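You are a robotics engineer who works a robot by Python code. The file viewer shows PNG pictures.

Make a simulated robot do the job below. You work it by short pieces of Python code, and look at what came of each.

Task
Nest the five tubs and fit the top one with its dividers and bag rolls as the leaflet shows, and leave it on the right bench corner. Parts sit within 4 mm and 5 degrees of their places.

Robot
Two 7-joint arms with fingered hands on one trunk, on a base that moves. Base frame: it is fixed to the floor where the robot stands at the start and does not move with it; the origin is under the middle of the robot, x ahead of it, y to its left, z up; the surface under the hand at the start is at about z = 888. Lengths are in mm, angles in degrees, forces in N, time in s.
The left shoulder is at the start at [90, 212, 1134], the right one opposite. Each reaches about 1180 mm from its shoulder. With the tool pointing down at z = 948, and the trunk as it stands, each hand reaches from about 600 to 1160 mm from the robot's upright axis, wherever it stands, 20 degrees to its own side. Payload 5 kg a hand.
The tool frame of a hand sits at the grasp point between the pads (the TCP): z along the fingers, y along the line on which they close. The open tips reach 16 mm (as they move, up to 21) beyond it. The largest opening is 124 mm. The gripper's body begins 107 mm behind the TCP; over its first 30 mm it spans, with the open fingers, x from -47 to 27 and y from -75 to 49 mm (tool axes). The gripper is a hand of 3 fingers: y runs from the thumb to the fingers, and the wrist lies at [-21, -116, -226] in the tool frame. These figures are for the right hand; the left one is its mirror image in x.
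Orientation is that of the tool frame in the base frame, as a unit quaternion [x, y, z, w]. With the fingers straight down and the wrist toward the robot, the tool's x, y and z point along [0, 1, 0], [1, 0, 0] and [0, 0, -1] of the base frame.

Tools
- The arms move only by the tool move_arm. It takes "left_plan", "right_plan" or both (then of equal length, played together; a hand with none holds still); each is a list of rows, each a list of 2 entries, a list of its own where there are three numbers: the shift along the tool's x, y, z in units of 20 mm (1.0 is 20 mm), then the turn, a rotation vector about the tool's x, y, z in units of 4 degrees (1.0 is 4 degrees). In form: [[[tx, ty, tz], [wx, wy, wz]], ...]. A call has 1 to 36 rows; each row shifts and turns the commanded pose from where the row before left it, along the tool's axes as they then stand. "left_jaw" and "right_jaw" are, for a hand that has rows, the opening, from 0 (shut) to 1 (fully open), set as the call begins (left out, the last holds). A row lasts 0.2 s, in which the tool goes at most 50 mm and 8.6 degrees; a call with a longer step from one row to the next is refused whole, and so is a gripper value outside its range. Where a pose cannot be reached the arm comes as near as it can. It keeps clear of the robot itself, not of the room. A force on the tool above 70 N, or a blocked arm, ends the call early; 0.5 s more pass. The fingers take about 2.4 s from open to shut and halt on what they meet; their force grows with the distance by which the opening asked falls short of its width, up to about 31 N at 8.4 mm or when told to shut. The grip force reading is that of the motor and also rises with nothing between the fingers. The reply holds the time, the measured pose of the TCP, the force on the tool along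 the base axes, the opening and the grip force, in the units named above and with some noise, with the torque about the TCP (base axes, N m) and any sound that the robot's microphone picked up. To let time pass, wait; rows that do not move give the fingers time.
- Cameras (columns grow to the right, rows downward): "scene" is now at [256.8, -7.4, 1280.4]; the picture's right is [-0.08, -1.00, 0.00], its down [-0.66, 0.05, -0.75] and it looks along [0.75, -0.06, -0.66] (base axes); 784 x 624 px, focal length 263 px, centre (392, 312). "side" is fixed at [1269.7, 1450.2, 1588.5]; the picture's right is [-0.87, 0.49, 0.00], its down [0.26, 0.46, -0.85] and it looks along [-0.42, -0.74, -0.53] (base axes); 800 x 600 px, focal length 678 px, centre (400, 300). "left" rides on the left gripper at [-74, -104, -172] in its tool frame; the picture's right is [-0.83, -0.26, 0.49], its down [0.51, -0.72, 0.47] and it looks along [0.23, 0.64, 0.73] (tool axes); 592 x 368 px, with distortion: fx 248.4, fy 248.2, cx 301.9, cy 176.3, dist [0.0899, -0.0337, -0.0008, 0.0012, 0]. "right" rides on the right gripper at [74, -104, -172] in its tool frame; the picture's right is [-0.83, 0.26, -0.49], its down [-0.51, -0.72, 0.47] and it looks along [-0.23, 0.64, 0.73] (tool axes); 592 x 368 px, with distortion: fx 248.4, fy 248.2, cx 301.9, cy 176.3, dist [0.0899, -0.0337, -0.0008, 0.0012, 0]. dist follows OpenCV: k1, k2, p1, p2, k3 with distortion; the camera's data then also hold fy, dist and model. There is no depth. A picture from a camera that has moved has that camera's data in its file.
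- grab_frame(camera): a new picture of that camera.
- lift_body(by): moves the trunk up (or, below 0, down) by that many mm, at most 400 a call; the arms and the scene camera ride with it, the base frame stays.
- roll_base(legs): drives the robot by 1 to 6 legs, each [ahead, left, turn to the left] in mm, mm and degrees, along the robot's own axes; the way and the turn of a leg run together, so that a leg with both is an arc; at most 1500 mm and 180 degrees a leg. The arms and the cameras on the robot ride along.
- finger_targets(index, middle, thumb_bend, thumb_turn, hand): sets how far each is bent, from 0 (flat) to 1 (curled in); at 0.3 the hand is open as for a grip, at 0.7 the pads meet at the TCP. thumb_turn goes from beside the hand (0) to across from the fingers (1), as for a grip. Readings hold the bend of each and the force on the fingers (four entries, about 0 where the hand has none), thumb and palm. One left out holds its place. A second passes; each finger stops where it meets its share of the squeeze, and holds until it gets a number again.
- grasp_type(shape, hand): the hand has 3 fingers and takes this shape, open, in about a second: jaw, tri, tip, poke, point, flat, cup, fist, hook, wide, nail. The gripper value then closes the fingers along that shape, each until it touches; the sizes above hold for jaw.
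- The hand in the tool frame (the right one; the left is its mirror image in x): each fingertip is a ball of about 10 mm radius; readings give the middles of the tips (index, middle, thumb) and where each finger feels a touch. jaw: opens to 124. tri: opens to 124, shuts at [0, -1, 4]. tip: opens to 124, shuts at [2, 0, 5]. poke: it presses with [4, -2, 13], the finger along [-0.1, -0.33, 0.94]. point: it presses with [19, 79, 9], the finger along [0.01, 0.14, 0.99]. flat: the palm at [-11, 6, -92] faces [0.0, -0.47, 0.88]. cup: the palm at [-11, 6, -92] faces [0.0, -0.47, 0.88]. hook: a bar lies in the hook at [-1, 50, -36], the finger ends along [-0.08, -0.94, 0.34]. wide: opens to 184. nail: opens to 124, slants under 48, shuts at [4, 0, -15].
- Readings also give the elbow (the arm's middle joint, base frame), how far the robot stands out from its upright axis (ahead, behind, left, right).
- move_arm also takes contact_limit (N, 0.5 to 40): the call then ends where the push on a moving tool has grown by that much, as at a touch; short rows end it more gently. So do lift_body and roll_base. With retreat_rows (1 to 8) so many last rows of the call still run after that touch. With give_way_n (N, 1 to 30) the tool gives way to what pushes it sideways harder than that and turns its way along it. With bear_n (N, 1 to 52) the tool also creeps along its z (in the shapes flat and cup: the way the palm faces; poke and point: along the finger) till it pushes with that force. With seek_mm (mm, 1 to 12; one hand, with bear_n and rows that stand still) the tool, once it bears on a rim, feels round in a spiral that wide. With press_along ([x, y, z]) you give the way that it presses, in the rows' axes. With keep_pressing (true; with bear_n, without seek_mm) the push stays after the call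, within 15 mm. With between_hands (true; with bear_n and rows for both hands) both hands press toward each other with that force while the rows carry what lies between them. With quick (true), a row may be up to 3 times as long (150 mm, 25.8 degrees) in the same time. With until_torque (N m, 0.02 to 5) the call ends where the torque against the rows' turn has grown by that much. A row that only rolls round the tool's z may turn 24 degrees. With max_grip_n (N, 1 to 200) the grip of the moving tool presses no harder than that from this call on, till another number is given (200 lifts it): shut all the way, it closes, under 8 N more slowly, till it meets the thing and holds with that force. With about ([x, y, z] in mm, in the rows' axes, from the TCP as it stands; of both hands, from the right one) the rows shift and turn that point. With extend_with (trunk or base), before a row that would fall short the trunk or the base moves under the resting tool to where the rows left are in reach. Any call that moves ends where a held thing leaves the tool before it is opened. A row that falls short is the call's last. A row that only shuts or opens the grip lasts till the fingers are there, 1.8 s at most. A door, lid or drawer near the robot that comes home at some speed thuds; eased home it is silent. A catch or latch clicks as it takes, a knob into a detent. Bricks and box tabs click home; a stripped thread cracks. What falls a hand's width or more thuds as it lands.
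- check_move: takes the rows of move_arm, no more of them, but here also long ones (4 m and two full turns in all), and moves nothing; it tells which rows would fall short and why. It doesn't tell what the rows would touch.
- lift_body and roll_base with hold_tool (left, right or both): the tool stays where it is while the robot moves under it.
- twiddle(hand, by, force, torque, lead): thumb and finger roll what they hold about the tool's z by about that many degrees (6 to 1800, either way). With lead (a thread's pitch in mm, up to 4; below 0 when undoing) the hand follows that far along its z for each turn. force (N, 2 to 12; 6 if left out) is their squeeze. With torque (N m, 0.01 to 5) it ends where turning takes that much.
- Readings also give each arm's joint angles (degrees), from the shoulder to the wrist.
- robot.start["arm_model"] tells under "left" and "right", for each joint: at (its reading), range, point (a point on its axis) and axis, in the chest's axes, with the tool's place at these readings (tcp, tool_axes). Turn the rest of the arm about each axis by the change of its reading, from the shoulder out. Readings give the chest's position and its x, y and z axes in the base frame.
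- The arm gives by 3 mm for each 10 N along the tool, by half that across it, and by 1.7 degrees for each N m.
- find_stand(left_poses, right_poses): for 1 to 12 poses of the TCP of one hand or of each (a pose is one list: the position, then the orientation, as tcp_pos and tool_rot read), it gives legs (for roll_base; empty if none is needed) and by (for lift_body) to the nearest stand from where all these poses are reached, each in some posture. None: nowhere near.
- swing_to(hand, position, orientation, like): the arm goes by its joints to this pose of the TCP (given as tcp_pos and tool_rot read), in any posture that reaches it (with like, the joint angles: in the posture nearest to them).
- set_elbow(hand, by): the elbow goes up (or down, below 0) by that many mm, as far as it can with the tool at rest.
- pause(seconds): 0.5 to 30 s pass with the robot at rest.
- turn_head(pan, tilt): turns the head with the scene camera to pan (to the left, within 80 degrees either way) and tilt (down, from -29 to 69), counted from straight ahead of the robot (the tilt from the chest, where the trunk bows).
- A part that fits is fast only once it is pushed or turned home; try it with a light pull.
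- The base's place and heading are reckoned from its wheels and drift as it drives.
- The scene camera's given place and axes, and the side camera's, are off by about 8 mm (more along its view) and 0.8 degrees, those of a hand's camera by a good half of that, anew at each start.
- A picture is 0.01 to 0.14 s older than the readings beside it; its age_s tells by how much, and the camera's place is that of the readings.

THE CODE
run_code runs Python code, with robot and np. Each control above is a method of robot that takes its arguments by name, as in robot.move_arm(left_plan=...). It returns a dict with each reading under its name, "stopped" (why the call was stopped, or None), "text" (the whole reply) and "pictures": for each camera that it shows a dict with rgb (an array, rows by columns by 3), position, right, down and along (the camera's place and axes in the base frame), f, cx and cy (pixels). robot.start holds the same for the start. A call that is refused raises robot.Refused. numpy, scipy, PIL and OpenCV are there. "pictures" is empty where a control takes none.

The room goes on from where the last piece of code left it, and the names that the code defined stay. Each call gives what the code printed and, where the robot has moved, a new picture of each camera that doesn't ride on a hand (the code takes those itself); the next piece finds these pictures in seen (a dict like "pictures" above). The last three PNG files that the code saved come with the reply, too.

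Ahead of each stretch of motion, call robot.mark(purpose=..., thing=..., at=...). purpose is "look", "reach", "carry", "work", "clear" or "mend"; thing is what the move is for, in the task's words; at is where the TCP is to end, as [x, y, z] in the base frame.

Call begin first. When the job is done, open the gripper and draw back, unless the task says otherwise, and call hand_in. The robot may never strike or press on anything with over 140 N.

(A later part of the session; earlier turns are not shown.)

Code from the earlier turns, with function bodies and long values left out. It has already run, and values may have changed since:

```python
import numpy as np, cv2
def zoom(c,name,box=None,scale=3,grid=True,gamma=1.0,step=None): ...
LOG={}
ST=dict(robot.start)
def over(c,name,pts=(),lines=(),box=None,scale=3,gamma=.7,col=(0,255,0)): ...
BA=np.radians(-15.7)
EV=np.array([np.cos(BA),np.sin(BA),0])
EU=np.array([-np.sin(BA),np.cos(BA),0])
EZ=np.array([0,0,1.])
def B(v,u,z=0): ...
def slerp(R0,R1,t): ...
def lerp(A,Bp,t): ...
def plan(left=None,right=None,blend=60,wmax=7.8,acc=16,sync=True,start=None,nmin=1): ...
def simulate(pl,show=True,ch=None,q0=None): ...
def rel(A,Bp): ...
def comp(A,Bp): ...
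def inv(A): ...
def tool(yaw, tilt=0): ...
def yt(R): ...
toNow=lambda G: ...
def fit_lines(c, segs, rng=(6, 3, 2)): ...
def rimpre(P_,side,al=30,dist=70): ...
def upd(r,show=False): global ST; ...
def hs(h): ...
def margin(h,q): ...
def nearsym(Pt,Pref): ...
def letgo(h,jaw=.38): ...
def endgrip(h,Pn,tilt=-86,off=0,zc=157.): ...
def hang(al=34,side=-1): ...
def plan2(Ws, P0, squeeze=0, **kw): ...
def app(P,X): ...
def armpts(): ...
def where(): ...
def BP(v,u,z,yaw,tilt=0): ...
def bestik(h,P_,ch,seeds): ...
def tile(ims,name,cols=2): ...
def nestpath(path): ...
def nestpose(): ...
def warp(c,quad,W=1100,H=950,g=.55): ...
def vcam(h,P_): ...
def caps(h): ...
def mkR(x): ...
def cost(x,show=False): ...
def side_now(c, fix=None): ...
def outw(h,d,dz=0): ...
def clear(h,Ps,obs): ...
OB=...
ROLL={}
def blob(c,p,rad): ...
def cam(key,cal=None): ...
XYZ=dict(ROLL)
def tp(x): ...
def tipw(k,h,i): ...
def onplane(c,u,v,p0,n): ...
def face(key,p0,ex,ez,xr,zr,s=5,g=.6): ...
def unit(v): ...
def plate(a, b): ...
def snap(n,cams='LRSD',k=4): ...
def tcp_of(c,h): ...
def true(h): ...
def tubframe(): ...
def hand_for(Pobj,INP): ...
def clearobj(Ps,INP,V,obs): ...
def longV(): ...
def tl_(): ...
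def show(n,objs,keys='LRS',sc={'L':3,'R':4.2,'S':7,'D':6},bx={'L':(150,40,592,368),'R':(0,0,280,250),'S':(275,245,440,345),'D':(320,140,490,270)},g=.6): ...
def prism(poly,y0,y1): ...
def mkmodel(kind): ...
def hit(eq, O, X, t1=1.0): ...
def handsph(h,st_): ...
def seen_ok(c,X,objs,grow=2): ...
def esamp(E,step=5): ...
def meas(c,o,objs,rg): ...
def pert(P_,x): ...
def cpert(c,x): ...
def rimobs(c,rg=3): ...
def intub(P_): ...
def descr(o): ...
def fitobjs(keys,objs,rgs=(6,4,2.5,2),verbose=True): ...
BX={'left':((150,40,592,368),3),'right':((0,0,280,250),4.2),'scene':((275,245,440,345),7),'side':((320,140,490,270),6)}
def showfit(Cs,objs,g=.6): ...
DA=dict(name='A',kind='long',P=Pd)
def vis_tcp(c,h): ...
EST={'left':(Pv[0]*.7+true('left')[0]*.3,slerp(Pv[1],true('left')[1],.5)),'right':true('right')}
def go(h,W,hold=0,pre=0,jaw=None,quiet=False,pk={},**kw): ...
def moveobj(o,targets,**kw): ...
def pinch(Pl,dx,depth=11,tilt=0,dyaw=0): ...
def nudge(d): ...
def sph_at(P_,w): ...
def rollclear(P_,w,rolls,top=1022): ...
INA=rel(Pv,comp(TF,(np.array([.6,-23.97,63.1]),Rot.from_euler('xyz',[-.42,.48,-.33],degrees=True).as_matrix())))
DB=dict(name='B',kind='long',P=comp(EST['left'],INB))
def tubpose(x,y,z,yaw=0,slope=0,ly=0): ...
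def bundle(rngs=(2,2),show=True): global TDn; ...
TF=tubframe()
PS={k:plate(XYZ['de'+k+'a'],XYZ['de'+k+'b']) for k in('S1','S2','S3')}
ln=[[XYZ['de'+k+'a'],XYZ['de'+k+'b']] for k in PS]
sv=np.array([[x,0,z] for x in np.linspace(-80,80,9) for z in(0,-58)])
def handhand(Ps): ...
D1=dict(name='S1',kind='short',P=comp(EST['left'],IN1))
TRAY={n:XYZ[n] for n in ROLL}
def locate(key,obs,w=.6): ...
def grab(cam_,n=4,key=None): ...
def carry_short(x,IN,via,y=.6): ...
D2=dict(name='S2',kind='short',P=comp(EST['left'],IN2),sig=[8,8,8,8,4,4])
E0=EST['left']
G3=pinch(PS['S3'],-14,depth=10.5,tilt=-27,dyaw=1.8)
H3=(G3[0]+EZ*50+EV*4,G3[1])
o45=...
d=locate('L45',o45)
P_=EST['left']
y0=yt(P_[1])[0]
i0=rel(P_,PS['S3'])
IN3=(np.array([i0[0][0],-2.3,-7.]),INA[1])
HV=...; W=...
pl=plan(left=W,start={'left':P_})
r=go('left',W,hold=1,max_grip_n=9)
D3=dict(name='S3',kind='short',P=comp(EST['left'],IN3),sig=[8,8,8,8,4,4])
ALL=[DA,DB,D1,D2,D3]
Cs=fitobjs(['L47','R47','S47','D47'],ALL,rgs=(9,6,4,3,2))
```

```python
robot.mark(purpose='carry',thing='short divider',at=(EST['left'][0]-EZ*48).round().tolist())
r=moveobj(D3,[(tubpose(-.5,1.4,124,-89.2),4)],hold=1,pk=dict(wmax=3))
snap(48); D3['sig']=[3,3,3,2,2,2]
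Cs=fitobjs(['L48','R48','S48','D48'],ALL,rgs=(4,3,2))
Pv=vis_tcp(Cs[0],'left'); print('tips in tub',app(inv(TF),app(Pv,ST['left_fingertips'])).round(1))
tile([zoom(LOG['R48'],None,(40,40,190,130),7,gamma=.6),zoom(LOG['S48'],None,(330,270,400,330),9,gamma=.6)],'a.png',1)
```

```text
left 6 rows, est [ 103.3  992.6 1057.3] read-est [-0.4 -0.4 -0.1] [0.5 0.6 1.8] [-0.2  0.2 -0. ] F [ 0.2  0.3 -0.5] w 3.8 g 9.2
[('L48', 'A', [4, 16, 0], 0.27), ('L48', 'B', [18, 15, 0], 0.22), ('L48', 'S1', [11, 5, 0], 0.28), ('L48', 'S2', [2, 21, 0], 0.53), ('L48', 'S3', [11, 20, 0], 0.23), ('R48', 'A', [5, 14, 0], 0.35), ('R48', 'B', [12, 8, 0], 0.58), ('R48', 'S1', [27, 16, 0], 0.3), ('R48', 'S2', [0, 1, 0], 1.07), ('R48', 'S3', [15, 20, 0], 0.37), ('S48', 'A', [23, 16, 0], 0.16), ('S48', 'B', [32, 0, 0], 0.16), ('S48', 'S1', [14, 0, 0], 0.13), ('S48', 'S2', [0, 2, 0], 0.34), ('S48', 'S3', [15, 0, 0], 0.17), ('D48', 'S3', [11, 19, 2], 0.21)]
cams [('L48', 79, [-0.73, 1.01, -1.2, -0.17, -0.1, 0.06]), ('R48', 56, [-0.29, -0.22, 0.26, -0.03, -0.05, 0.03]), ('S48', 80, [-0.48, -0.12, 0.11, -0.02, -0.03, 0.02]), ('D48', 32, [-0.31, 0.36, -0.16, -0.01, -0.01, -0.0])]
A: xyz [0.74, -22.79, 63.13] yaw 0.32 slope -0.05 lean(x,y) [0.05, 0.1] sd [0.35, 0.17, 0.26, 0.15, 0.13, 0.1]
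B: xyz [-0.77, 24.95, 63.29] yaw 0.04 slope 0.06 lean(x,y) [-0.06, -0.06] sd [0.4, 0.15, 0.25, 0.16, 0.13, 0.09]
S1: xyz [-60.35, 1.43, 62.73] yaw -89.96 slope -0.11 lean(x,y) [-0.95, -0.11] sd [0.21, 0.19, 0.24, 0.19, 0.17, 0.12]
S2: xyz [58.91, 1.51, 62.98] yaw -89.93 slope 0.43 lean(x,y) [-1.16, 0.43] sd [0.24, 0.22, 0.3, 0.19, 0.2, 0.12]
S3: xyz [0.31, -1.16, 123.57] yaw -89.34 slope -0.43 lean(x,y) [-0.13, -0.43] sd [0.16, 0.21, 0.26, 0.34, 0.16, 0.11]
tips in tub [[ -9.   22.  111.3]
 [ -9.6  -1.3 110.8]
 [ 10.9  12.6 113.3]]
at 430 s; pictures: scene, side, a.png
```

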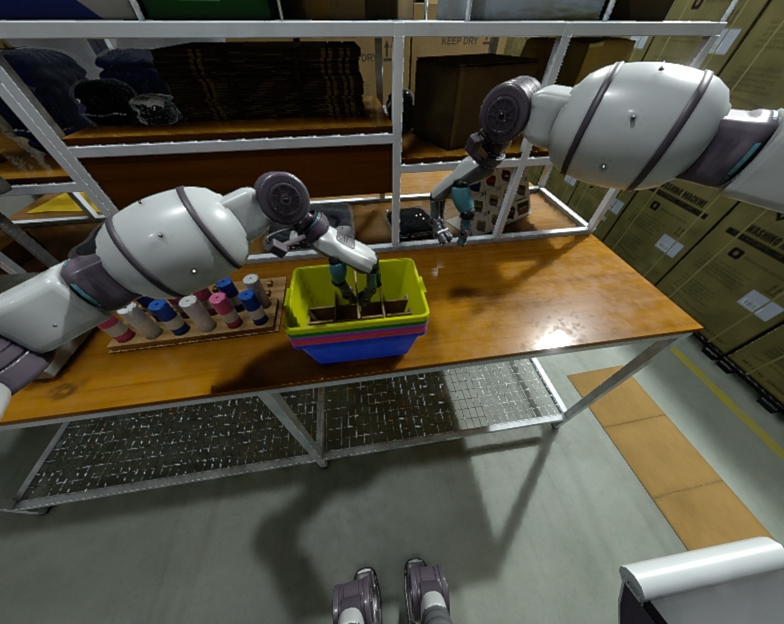

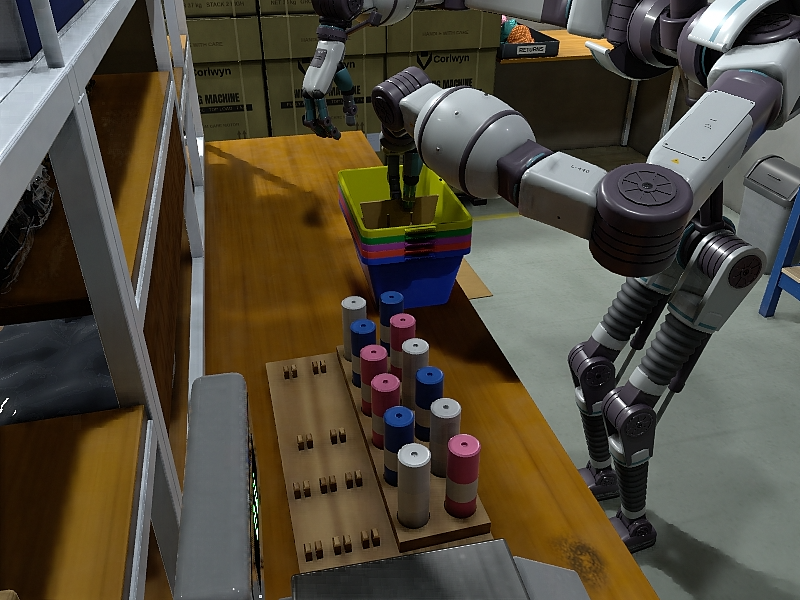

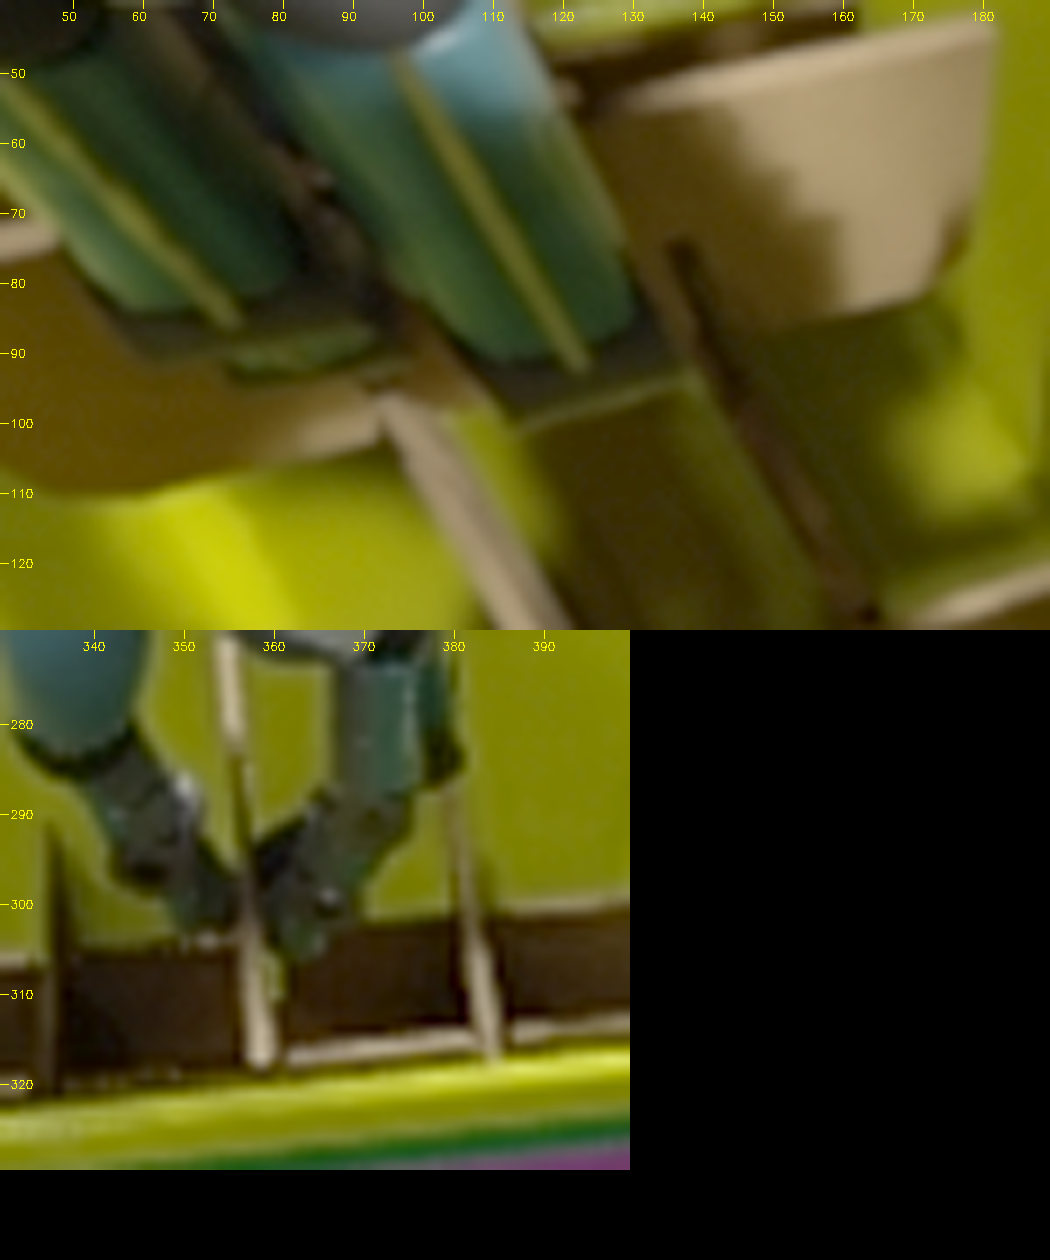

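```python
r=moveobj(D3,[(tubpose(.2,.6,114,-89.2),3.5),(tubpose(.2,.6,94,-89.2),4),(tubpose(.2,.6,85,-89.2),2.5)],contact_limit=3,pk=dict(blend=3)); hs('left'); print(descr(D3))
snap(49); Cs=fitobjs(['L49','R49','S49','D49'],ALL,rgs=(4,3,2)); showfit(Cs[:2],ALL)
```

```text
STOPPED stopped in row 12 (left hand): the force on the tool changed by as much as was asked; the commanded pose now lies on the row's line, as far along as the tool got
left 12 rows, est [ 101.6  992.5 1019.8] read-est [-1.2 -0.4 -0.1] [1.8 1.9 0.1] [ 0.   0.2 -0.2] F [-0.2  0.3  0.7] w 3.8 g 9.6
left w 3.8 g 9.6 ff [4.4, 2.8, 0.0, 0.0, 6.3, 0.1] tips [[-8.5, 10.2, 4.0], [14.8, 10.2, 3.9], [0.3, -10.0, 2.5]] touch [[-9.4, 4.4, 6.0], [14.6, 1.8, 5.6], [0.1, -0.9, 3.4]] F [-0.1, 0.3, 0.7] M [-0.04, -0.02, -0.01]
S3: xyz [0.2, 0.6, 86.15] yaw -89.20 slope -0.00 lean(x,y) [0.0, 0.0]
[('L49', 'A', [6, 10, 0], 0.18), ('L49', 'B', [17, 12, 0], 0.3), ('L49', 'S1', [10, 12, 0], 0.3), ('L49', 'S2', [8, 17, 0], 0.32), ('L49', 'S3', [10, 18, 0], 0.19), ('R49', 'A', [7, 6, 0], 0.31), ('R49', 'B', [14, 4, 0], 0.62), ('R49', 'S1', [25, 15, 0], 0.46), ('R49', 'S2', [0, 17, 0], 0.27), ('R49', 'S3', [14, 23, 0], 0.38), ('S49', 'A', [25, 11, 0], 0.15), ('S49', 'B', [29, 0, 0], 0.18), ('S49', 'S1', [9, 0, 0], 0.11), ('S49', 'S2', [9, 0, 0], 0.17), ('S49', 'S3', [4, 0, 0], 0.08), ('D49', 'A', [9, 9, 0], 0.13), ('D49', 'S1', [10, 0, 0], 0.14), ('D49', 'S3', [19, 3, 0], 0.11)]
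cams [('L49', 28, [-1.08, 0.65, -1.32, -0.34, -0.13, 0.12]), ('R49', 55, [-0.32, 0.0, 0.31, -0.09, 0.02, 0.03]), ('S49', 75, [-0.28, -0.16, 0.16, -0.02, -0.01, 0.02]), ('D49', 17, [0.14, 0.22, 0.09, -0.01, 0.01, 0.0])]
A: xyz [0.93, -22.86, 63.05] yaw 0.46 slope -0.03 lean(x,y) [0.02, 0.07] sd [0.36, 0.17, 0.25, 0.15, 0.13, 0.1]
B: xyz [-0.62, 25.01, 63.34] yaw -0.12 slope 0.09 lean(x,y) [-0.09, -0.06] sd [0.4, 0.16, 0.25, 0.17, 0.13, 0.09]
S1: xyz [-60.53, 1.18, 62.59] yaw -90.04 slope -0.03 lean(x,y) [-0.77, -0.03] sd [0.18, 0.19, 0.22, 0.18, 0.16, 0.13]
S2: xyz [59.54, 1.76, 63.09] yaw -89.84 slope 0.39 lean(x,y) [-0.99, 0.38] sd [0.19, 0.21, 0.28, 0.18, 0.19, 0.12]
S3: xyz [0.06, 0.99, 85.14] yaw -89.45 slope -0.08 lean(x,y) [-0.3, -0.08] sd [0.2, 0.22, 0.26, 0.37, 0.17, 0.12]
at 434 s; pictures: scene, side, a.png, b.png
```

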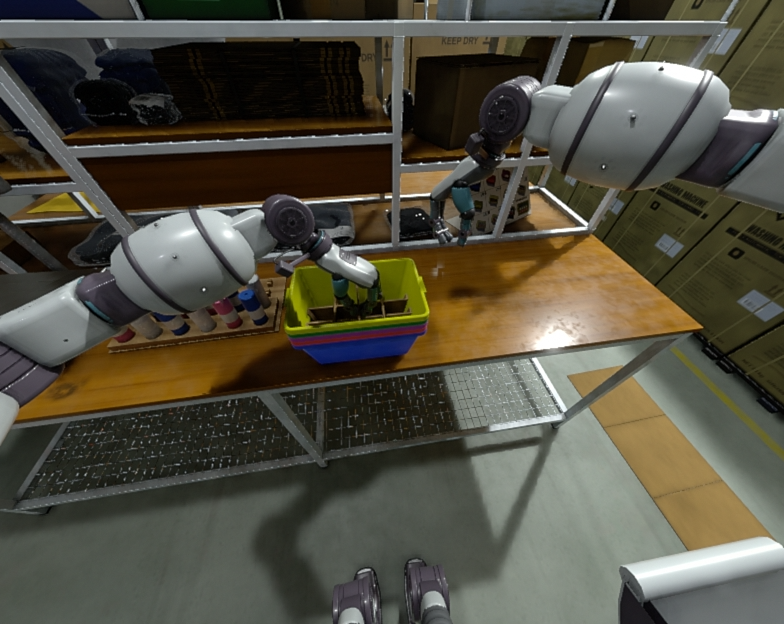

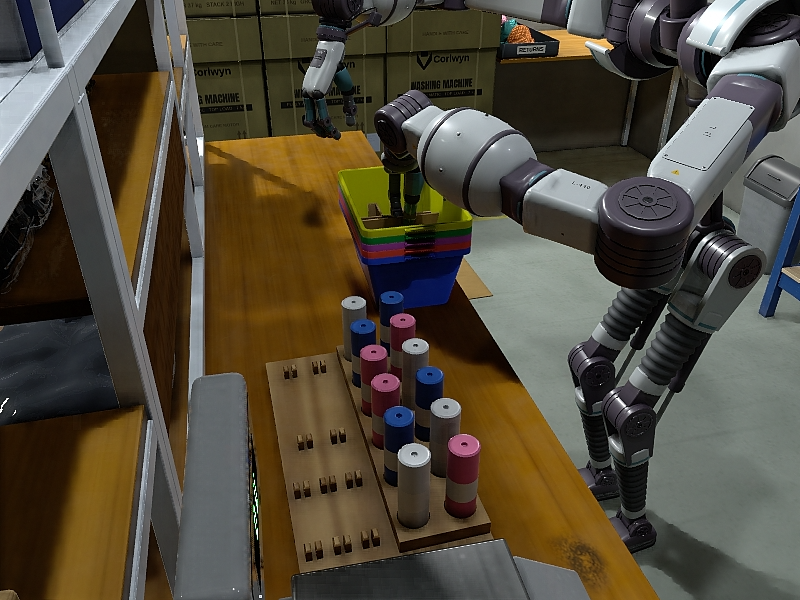

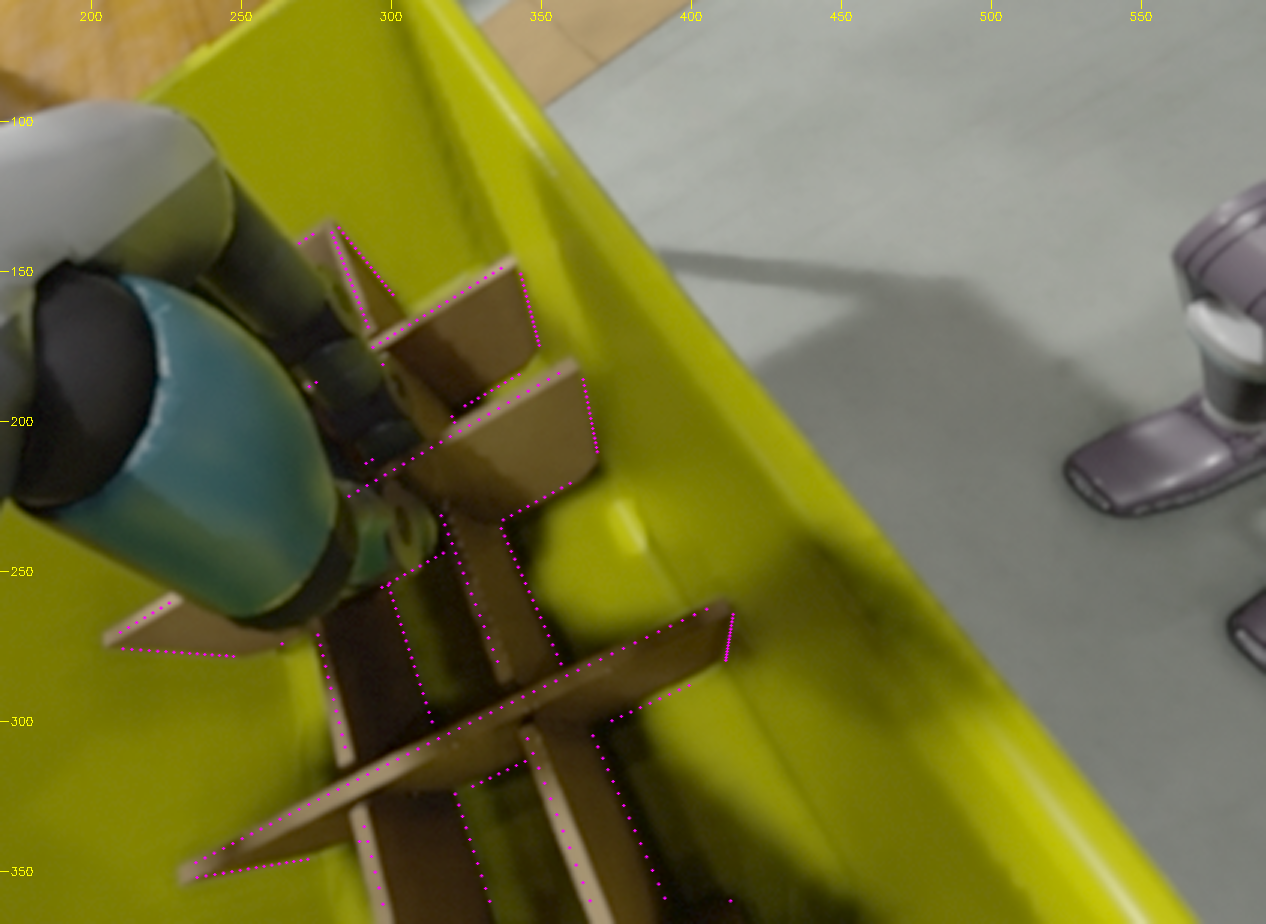

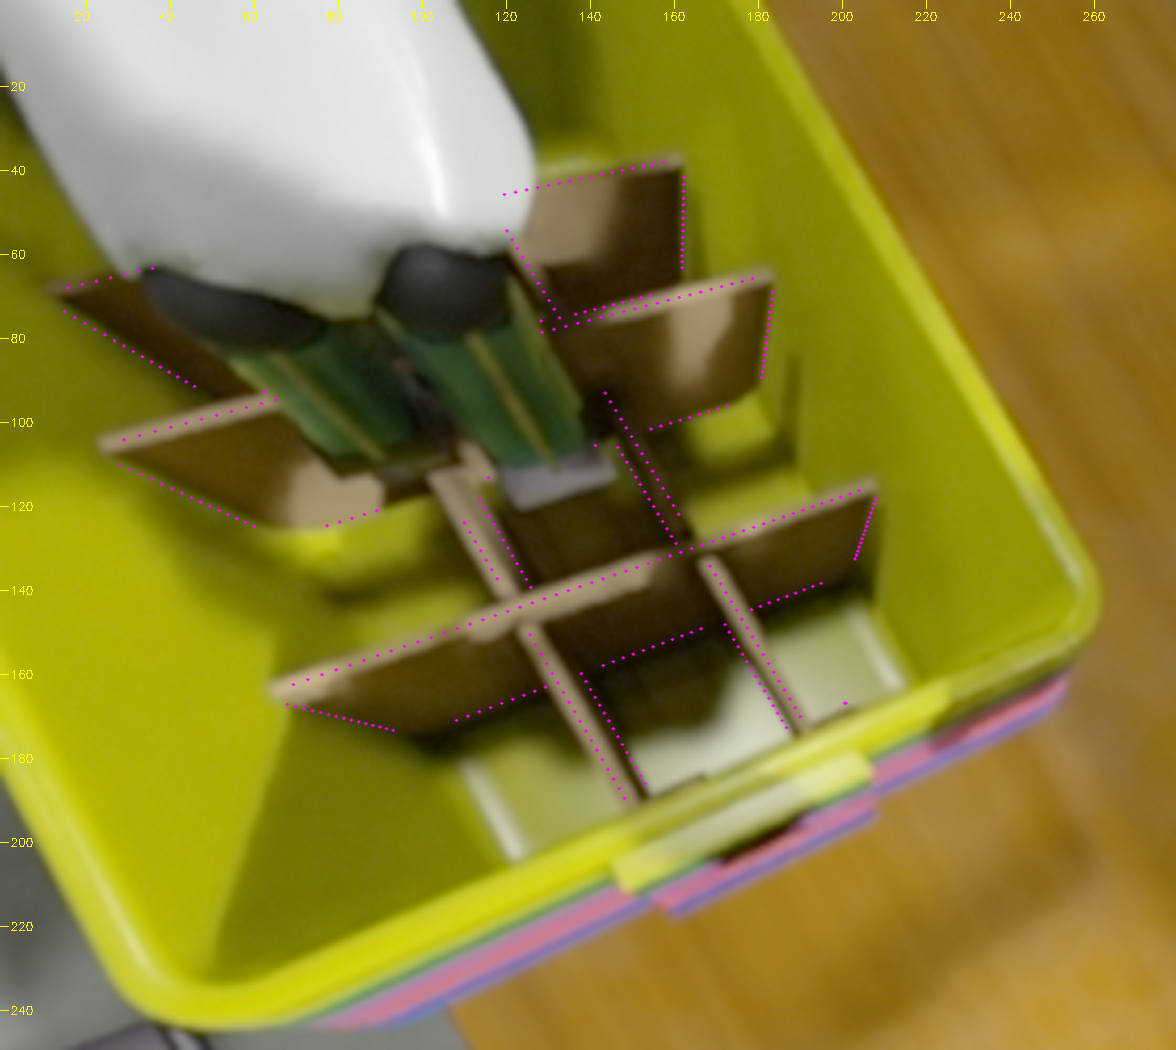

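```python
nudge([0,0,-.8]); E0=EST['left']
robot.mark(purpose='clear',thing='short divider',at=(E0[0]+EZ*28).round().tolist())
r=go('left',[(E0[0]+EZ*2,E0[1],1.,.5),(E0[0]+EZ*28,E0[1],14)],jaw=20,pre=1)
snap(50); D3['P']=tubpose(0,1,63,-89.6); D3['sig']=[2,2,8,2,2,1]
Cs=fitobjs(['L50','R50','S50','D50'],ALL,rgs=(5,3,2)); showfit(Cs[:3],ALL)
```

```text
left 5 rows, est [ 101.6  992.5 1047. ] read-est [ 1.4 -1.   1.6] [2.3 0.4 0.2] [ 0.1  0.1 -0.2] F [ 0.9 -0.4  0.7] w 21.6 g 0.0
[('L50', 'A', [8, 8, 0], 0.38), ('L50', 'B', [21, 12, 0], 0.16), ('L50', 'S1', [11, 13, 0], 0.14), ('L50', 'S2', [11, 20, 0], 0.22), ('L50', 'S3', [12, 21, 0], 0.15), ('R50', 'A', [8, 4, 0], 0.21), ('R50', 'B', [14, 2, 0], 0.41), ('R50', 'S1', [26, 15, 0], 0.36), ('R50', 'S2', [0, 13, 0], 0.23), ('R50', 'S3', [11, 14, 0], 0.32), ('S50', 'A', [26, 14, 3], 0.18), ('S50', 'B', [33, 0, 0], 0.18), ('S50', 'S1', [9, 0, 0], 0.1), ('S50', 'S2', [8, 0, 0], 0.13), ('S50', 'S3', [4, 0, 0], 0.43), ('D50', 'A', [9, 9, 0], 0.14), ('D50', 'B', [7, 4, 0], 0.11), ('D50', 'S1', [19, 4, 0], 0.11)]
cams [('L50', 88, [-0.73, 1.37, -0.47, -0.09, 0.09, -0.04]), ('R50', 55, [-0.66, -0.08, 0.03, -0.1, 0.05, 0.08]), ('S50', 75, [-0.4, -0.12, -0.04, -0.02, -0.03, 0.02]), ('D50', 24, [0.11, 0.33, 0.06, -0.01, 0.01, 0.0])]
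A: xyz [1.0, -22.82, 63.14] yaw 0.50 slope -0.02 lean(x,y) [0.02, -0.03] sd [0.35, 0.15, 0.25, 0.16, 0.13, 0.09]
B: xyz [-0.66, 24.97, 63.47] yaw -0.16 slope 0.04 lean(x,y) [-0.04, -0.0] sd [0.43, 0.14, 0.24, 0.18, 0.13, 0.08]
S1: xyz [-60.51, 1.18, 62.45] yaw -90.03 slope 0.01 lean(x,y) [-0.65, 0.01] sd [0.17, 0.19, 0.21, 0.18, 0.15, 0.12]
S2: xyz [59.55, 1.57, 63.22] yaw -89.49 slope 0.37 lean(x,y) [-0.74, 0.36] sd [0.18, 0.21, 0.29, 0.16, 0.19, 0.09]
S3: xyz [0.07, 0.49, 62.23] yaw -89.02 slope 0.35 lean(x,y) [-0.62, 0.34] sd [0.2, 0.22, 0.4, 0.29, 0.3, 0.13]
at 436 s; pictures: scene, side, a.png, b.png, c.png
```

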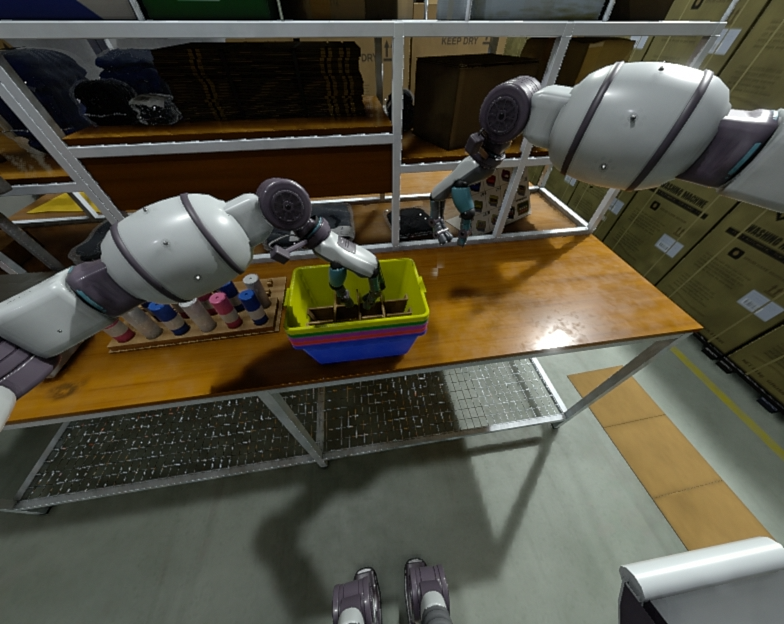

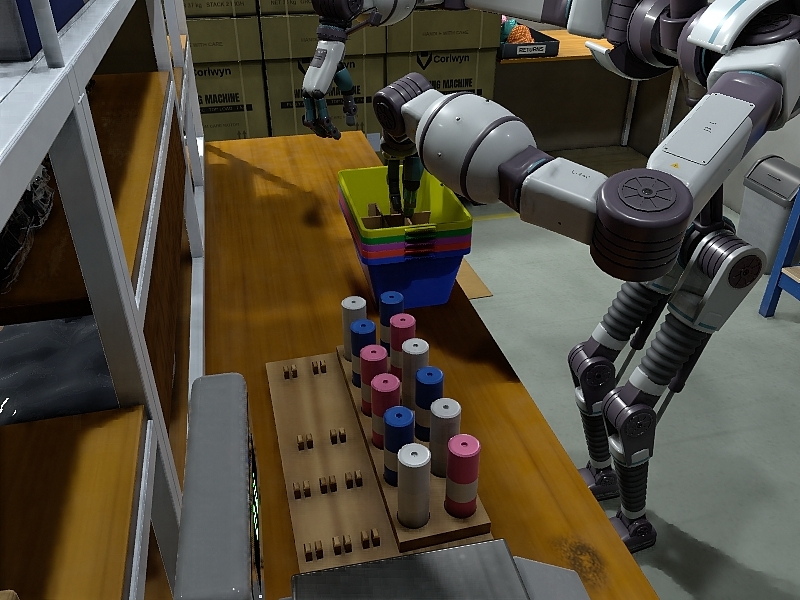

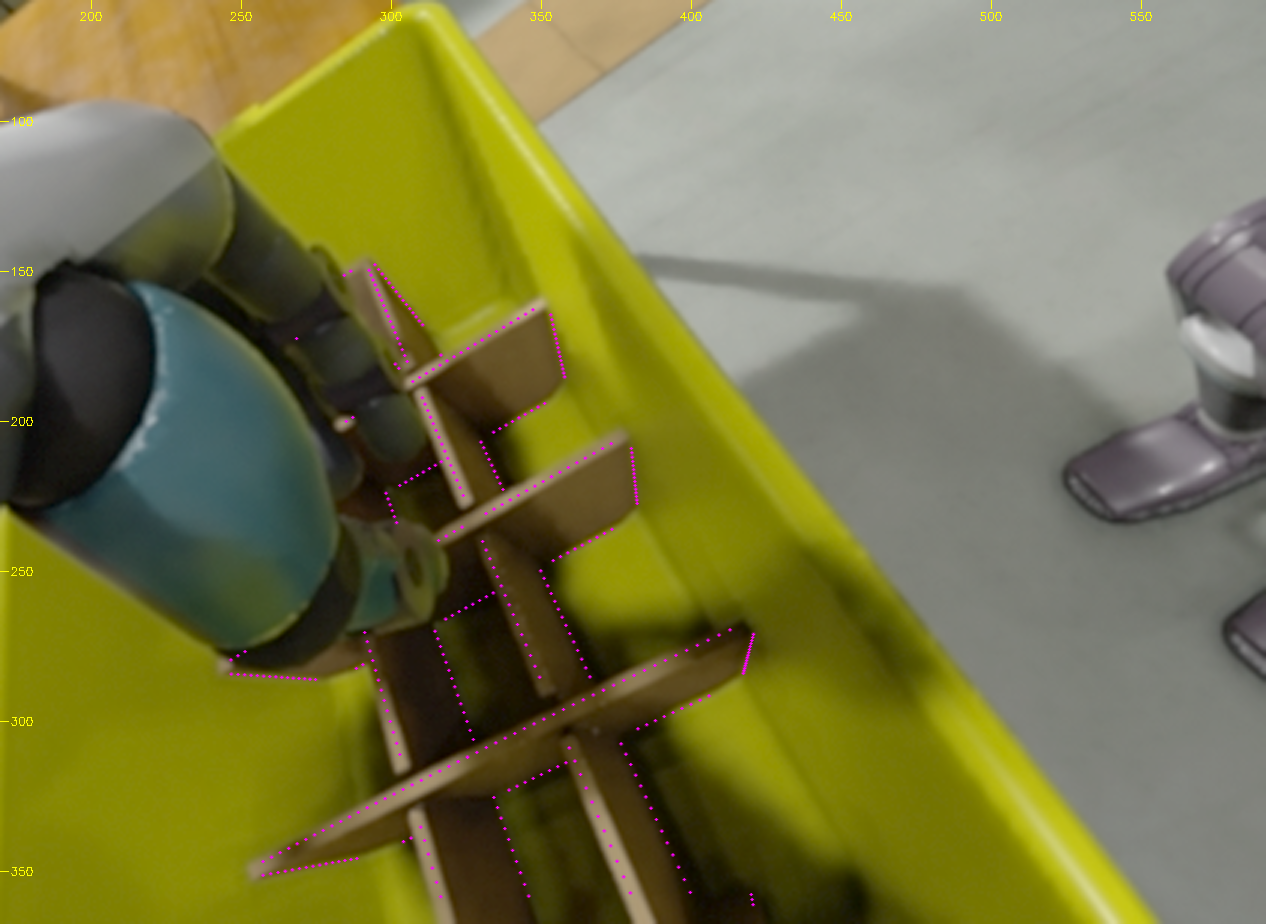

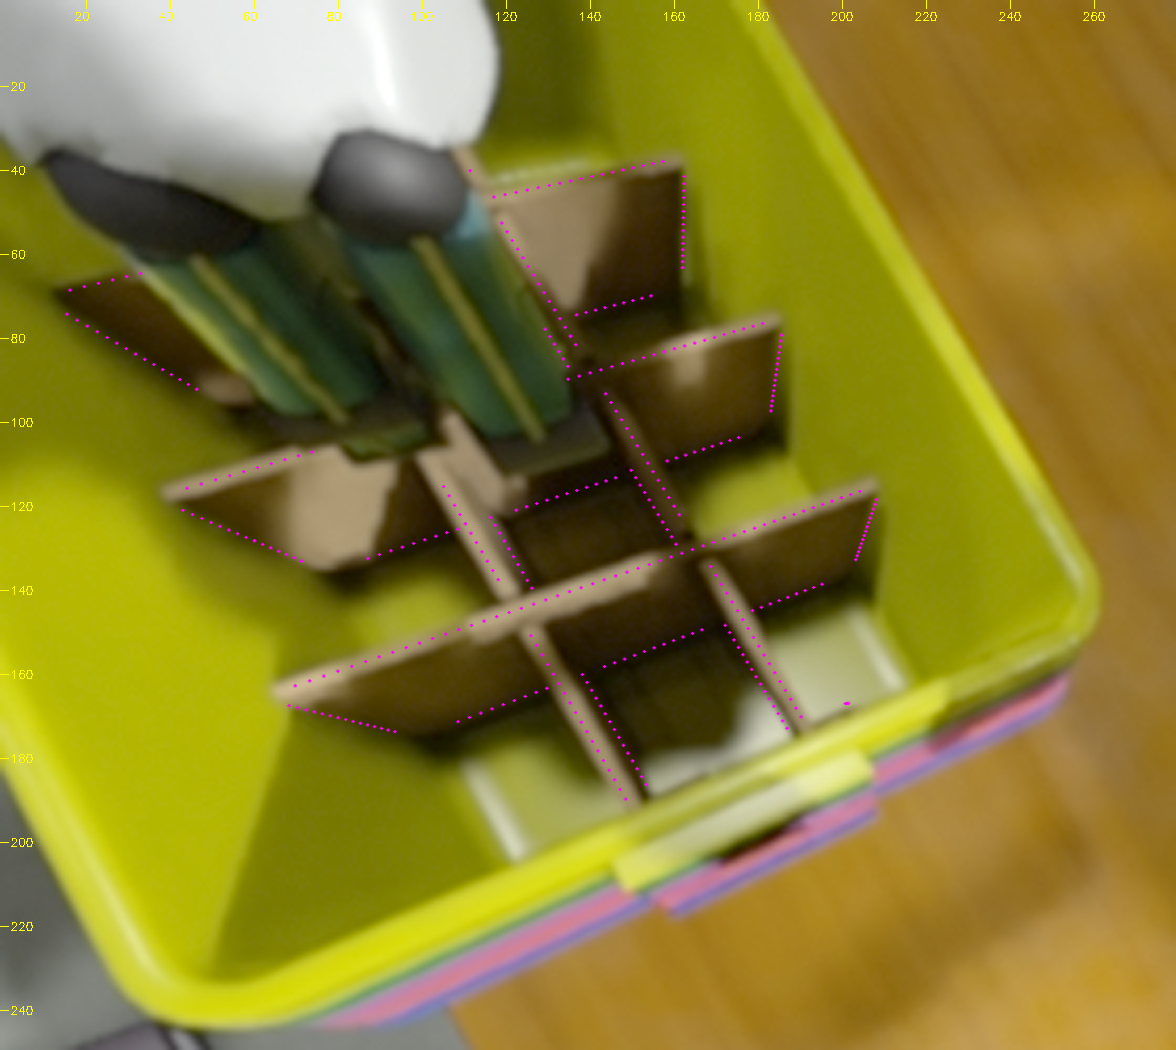

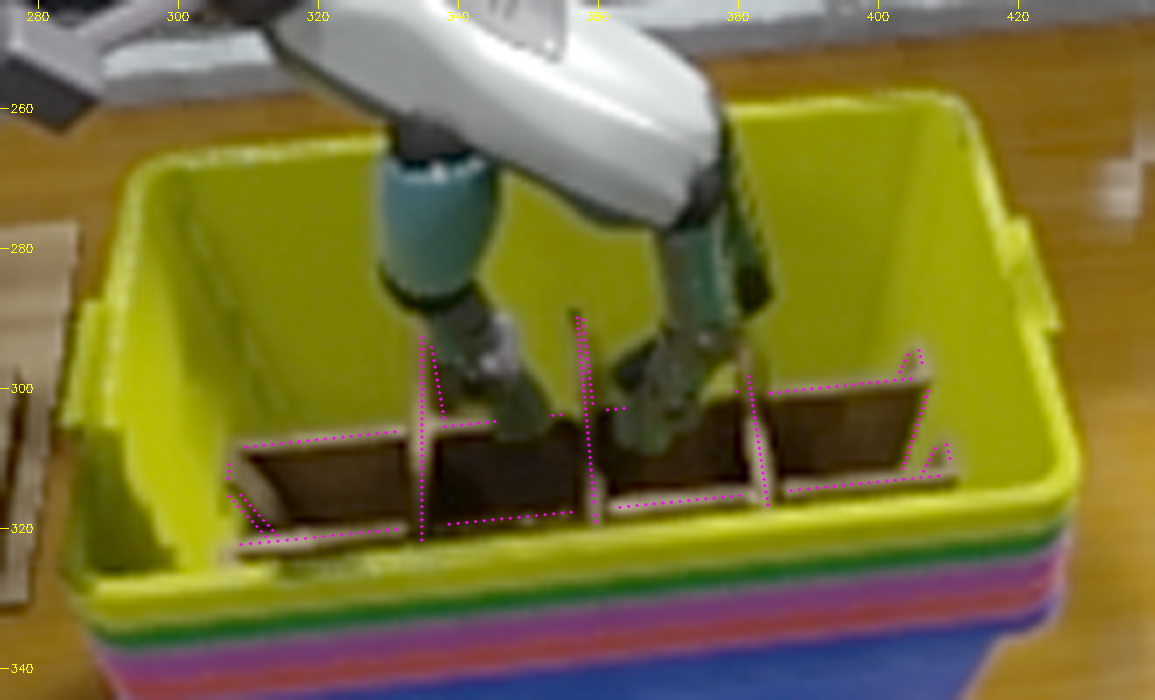

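```python
nudge([1,-.2,.6]); E0=EST['left']
P1=(B(125,1030,1125),tool(np.degrees(BA)-80,0))
robot.mark(purpose='clear',thing='short divider',at=P1[0].round().tolist())
r=go('left',[(E0[0]+EZ*55,E0[1],46,25),P1])
GR1=(XYZ['F1']+EZ*45,tool(np.degrees(BA)-55,0))
robot.mark(purpose='reach',thing='blue bag roll',at=(XYZ['F1']-EZ*4).round().tolist())
r=upd(robot.grasp_type(shape='tip',hand='left')); hs('left'); print(ST['left_bend'],ST['left_shape'])
snap(51,'LSD',2)
zoom(LOG['D51'],'a.png',(330,60,490,220),6,gamma=.6); zoom(LOG['S51'],'b.png',(270,170,410,300),7,gamma=.6); zoom(LOG['L51'],'c.png',None,2,gamma=.7)
```

```text
left 5 rows, est [ 125. 1030. 1125.] read-est [0.8 0.2 1.4] [ 2.   1.  -0.2] [-0.1  0.   0.1] F [-0.1  0.2 -0.6] w 21.6 g 0.1
left w 116.4 g 0.1 ff [0.1, 0.0, 0.0, 0.1, 0.0, 0.0] tips [[-0.4, 67.9, 3.4], [13.7, -2.6, -52.0], [-0.1, -71.5, 2.3]] touch None F [-1.1, 0.4, 0.6] M [-0.03, 0.04, -0.01]
[0.31, 0.91, 0.32, 0.99] tip
at 438 s; pictures: scene, side, a.png, b.png, c.png
```

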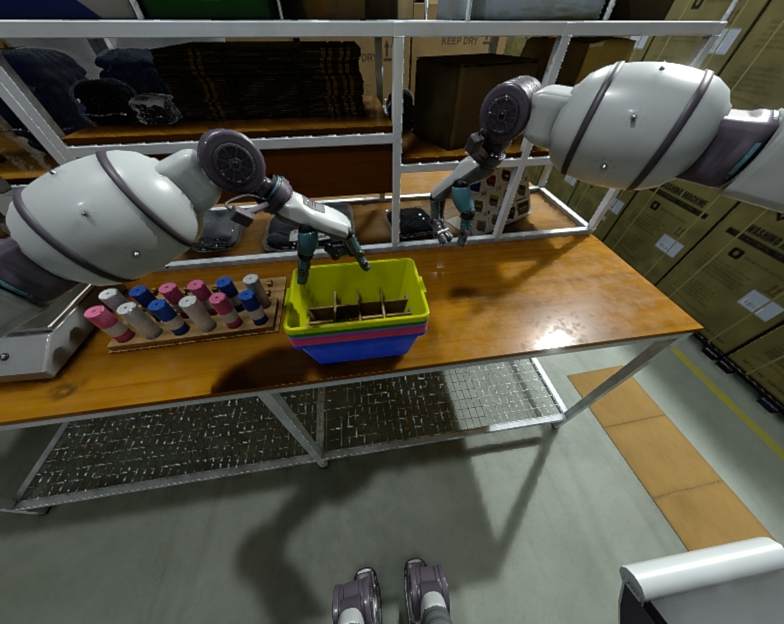

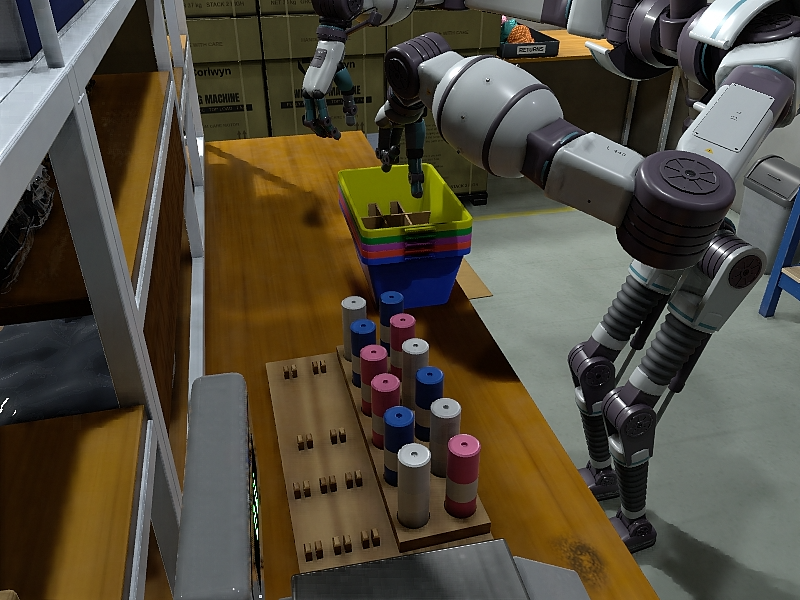

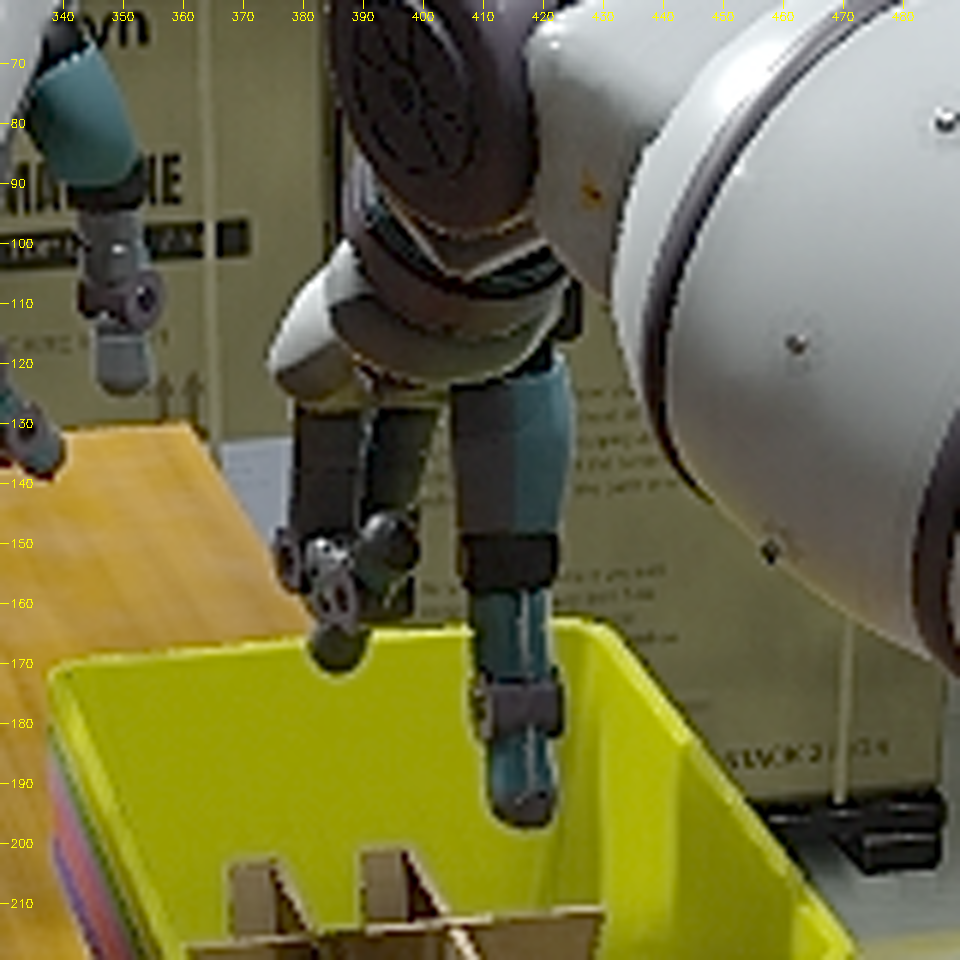

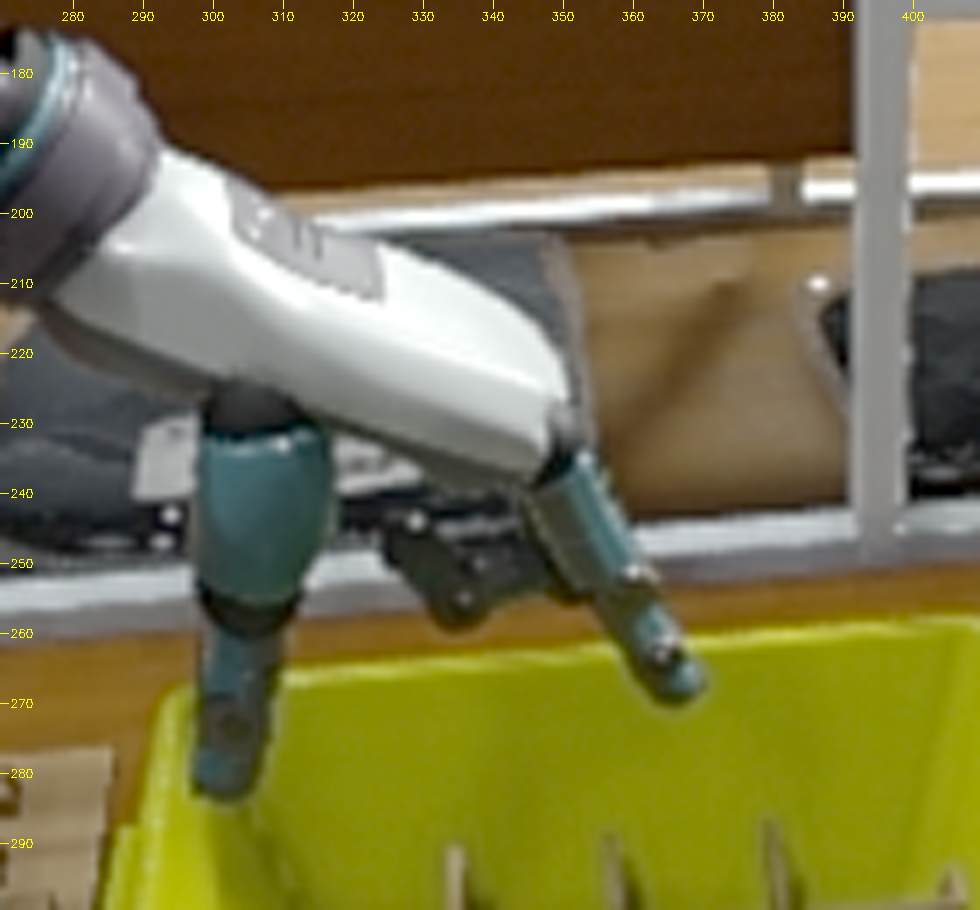

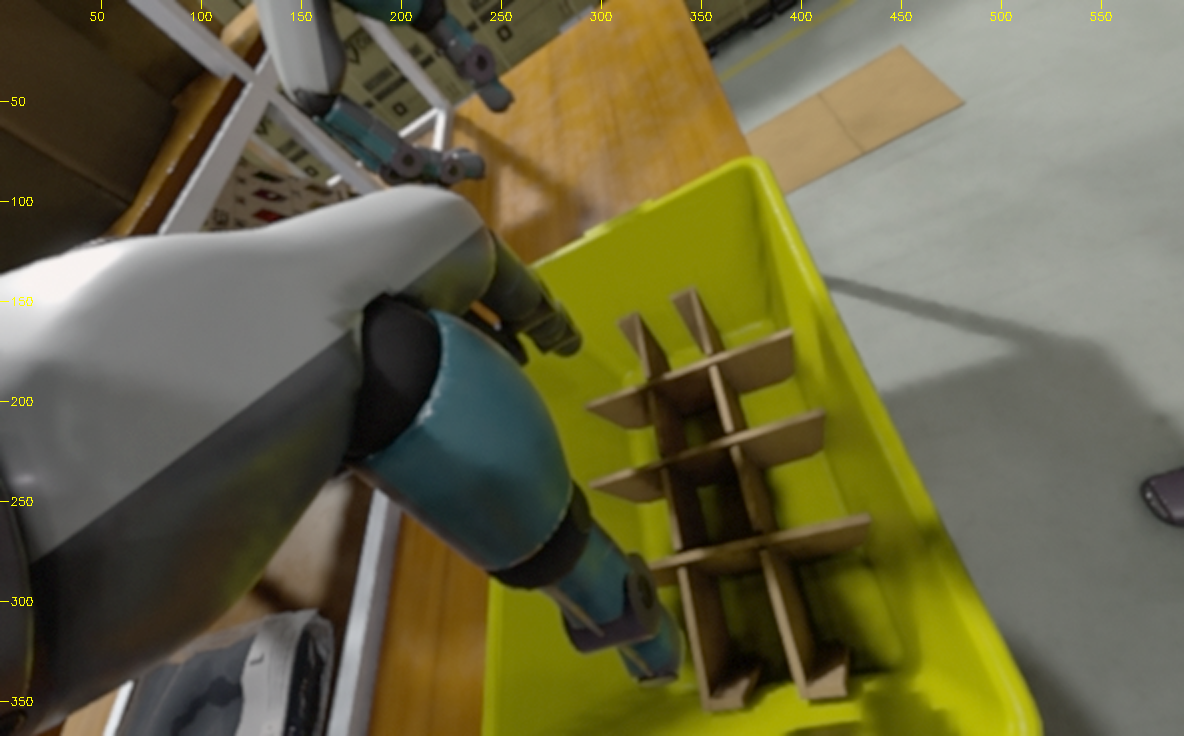

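```python
YR=np.degrees(BA)-53
HR=(XYZ['F1']+EZ*32,tool(YR,0))
r=go('left',[(B(185,1225,1125),slerp(EST['left'][1],HR[1],.8),46,50),(HR[0]+EZ*35,HR[1],40,20),HR],jaw=56,hold=1); hs('left')
snap(52,'LSD')
pts=[app(EST['left'],t) for t in ST['left_fingertips']]
over(cam('D52'),'a.png',pts=pts,box=(335,190,455,330),scale=8,gamma=.55); over(cam('S52'),'b.png',pts=pts,box=(190,215,290,330),scale=9,gamma=.6); over(cam('L52'),'c.png',pts=pts+[XYZ[n] for n in ROLL],scale=2.4,gamma=.7)
```

```text
left 10 rows, est [ 202.9 1274.4 1053.7] read-est [ 1.1  0.6 -1.9] [0.5 1.4 0.5] [-0.   0.3 -0.1] F [ 0.6 -0.3 -0.8] w 55.9 g 0.0
left w 55.9 g 0.0 ff [0.0, 0.1, 0.0, 0.0, 0.0, 0.0] tips [[0.1, 36.8, 5.0], [12.8, -3.9, -56.8], [0.0, -38.4, 2.8]] touch None F [0.5, -0.4, -0.8] M [0.02, 0.01, 0.0]
at 441 s; pictures: scene, side, a.png, b.png, c.png
```

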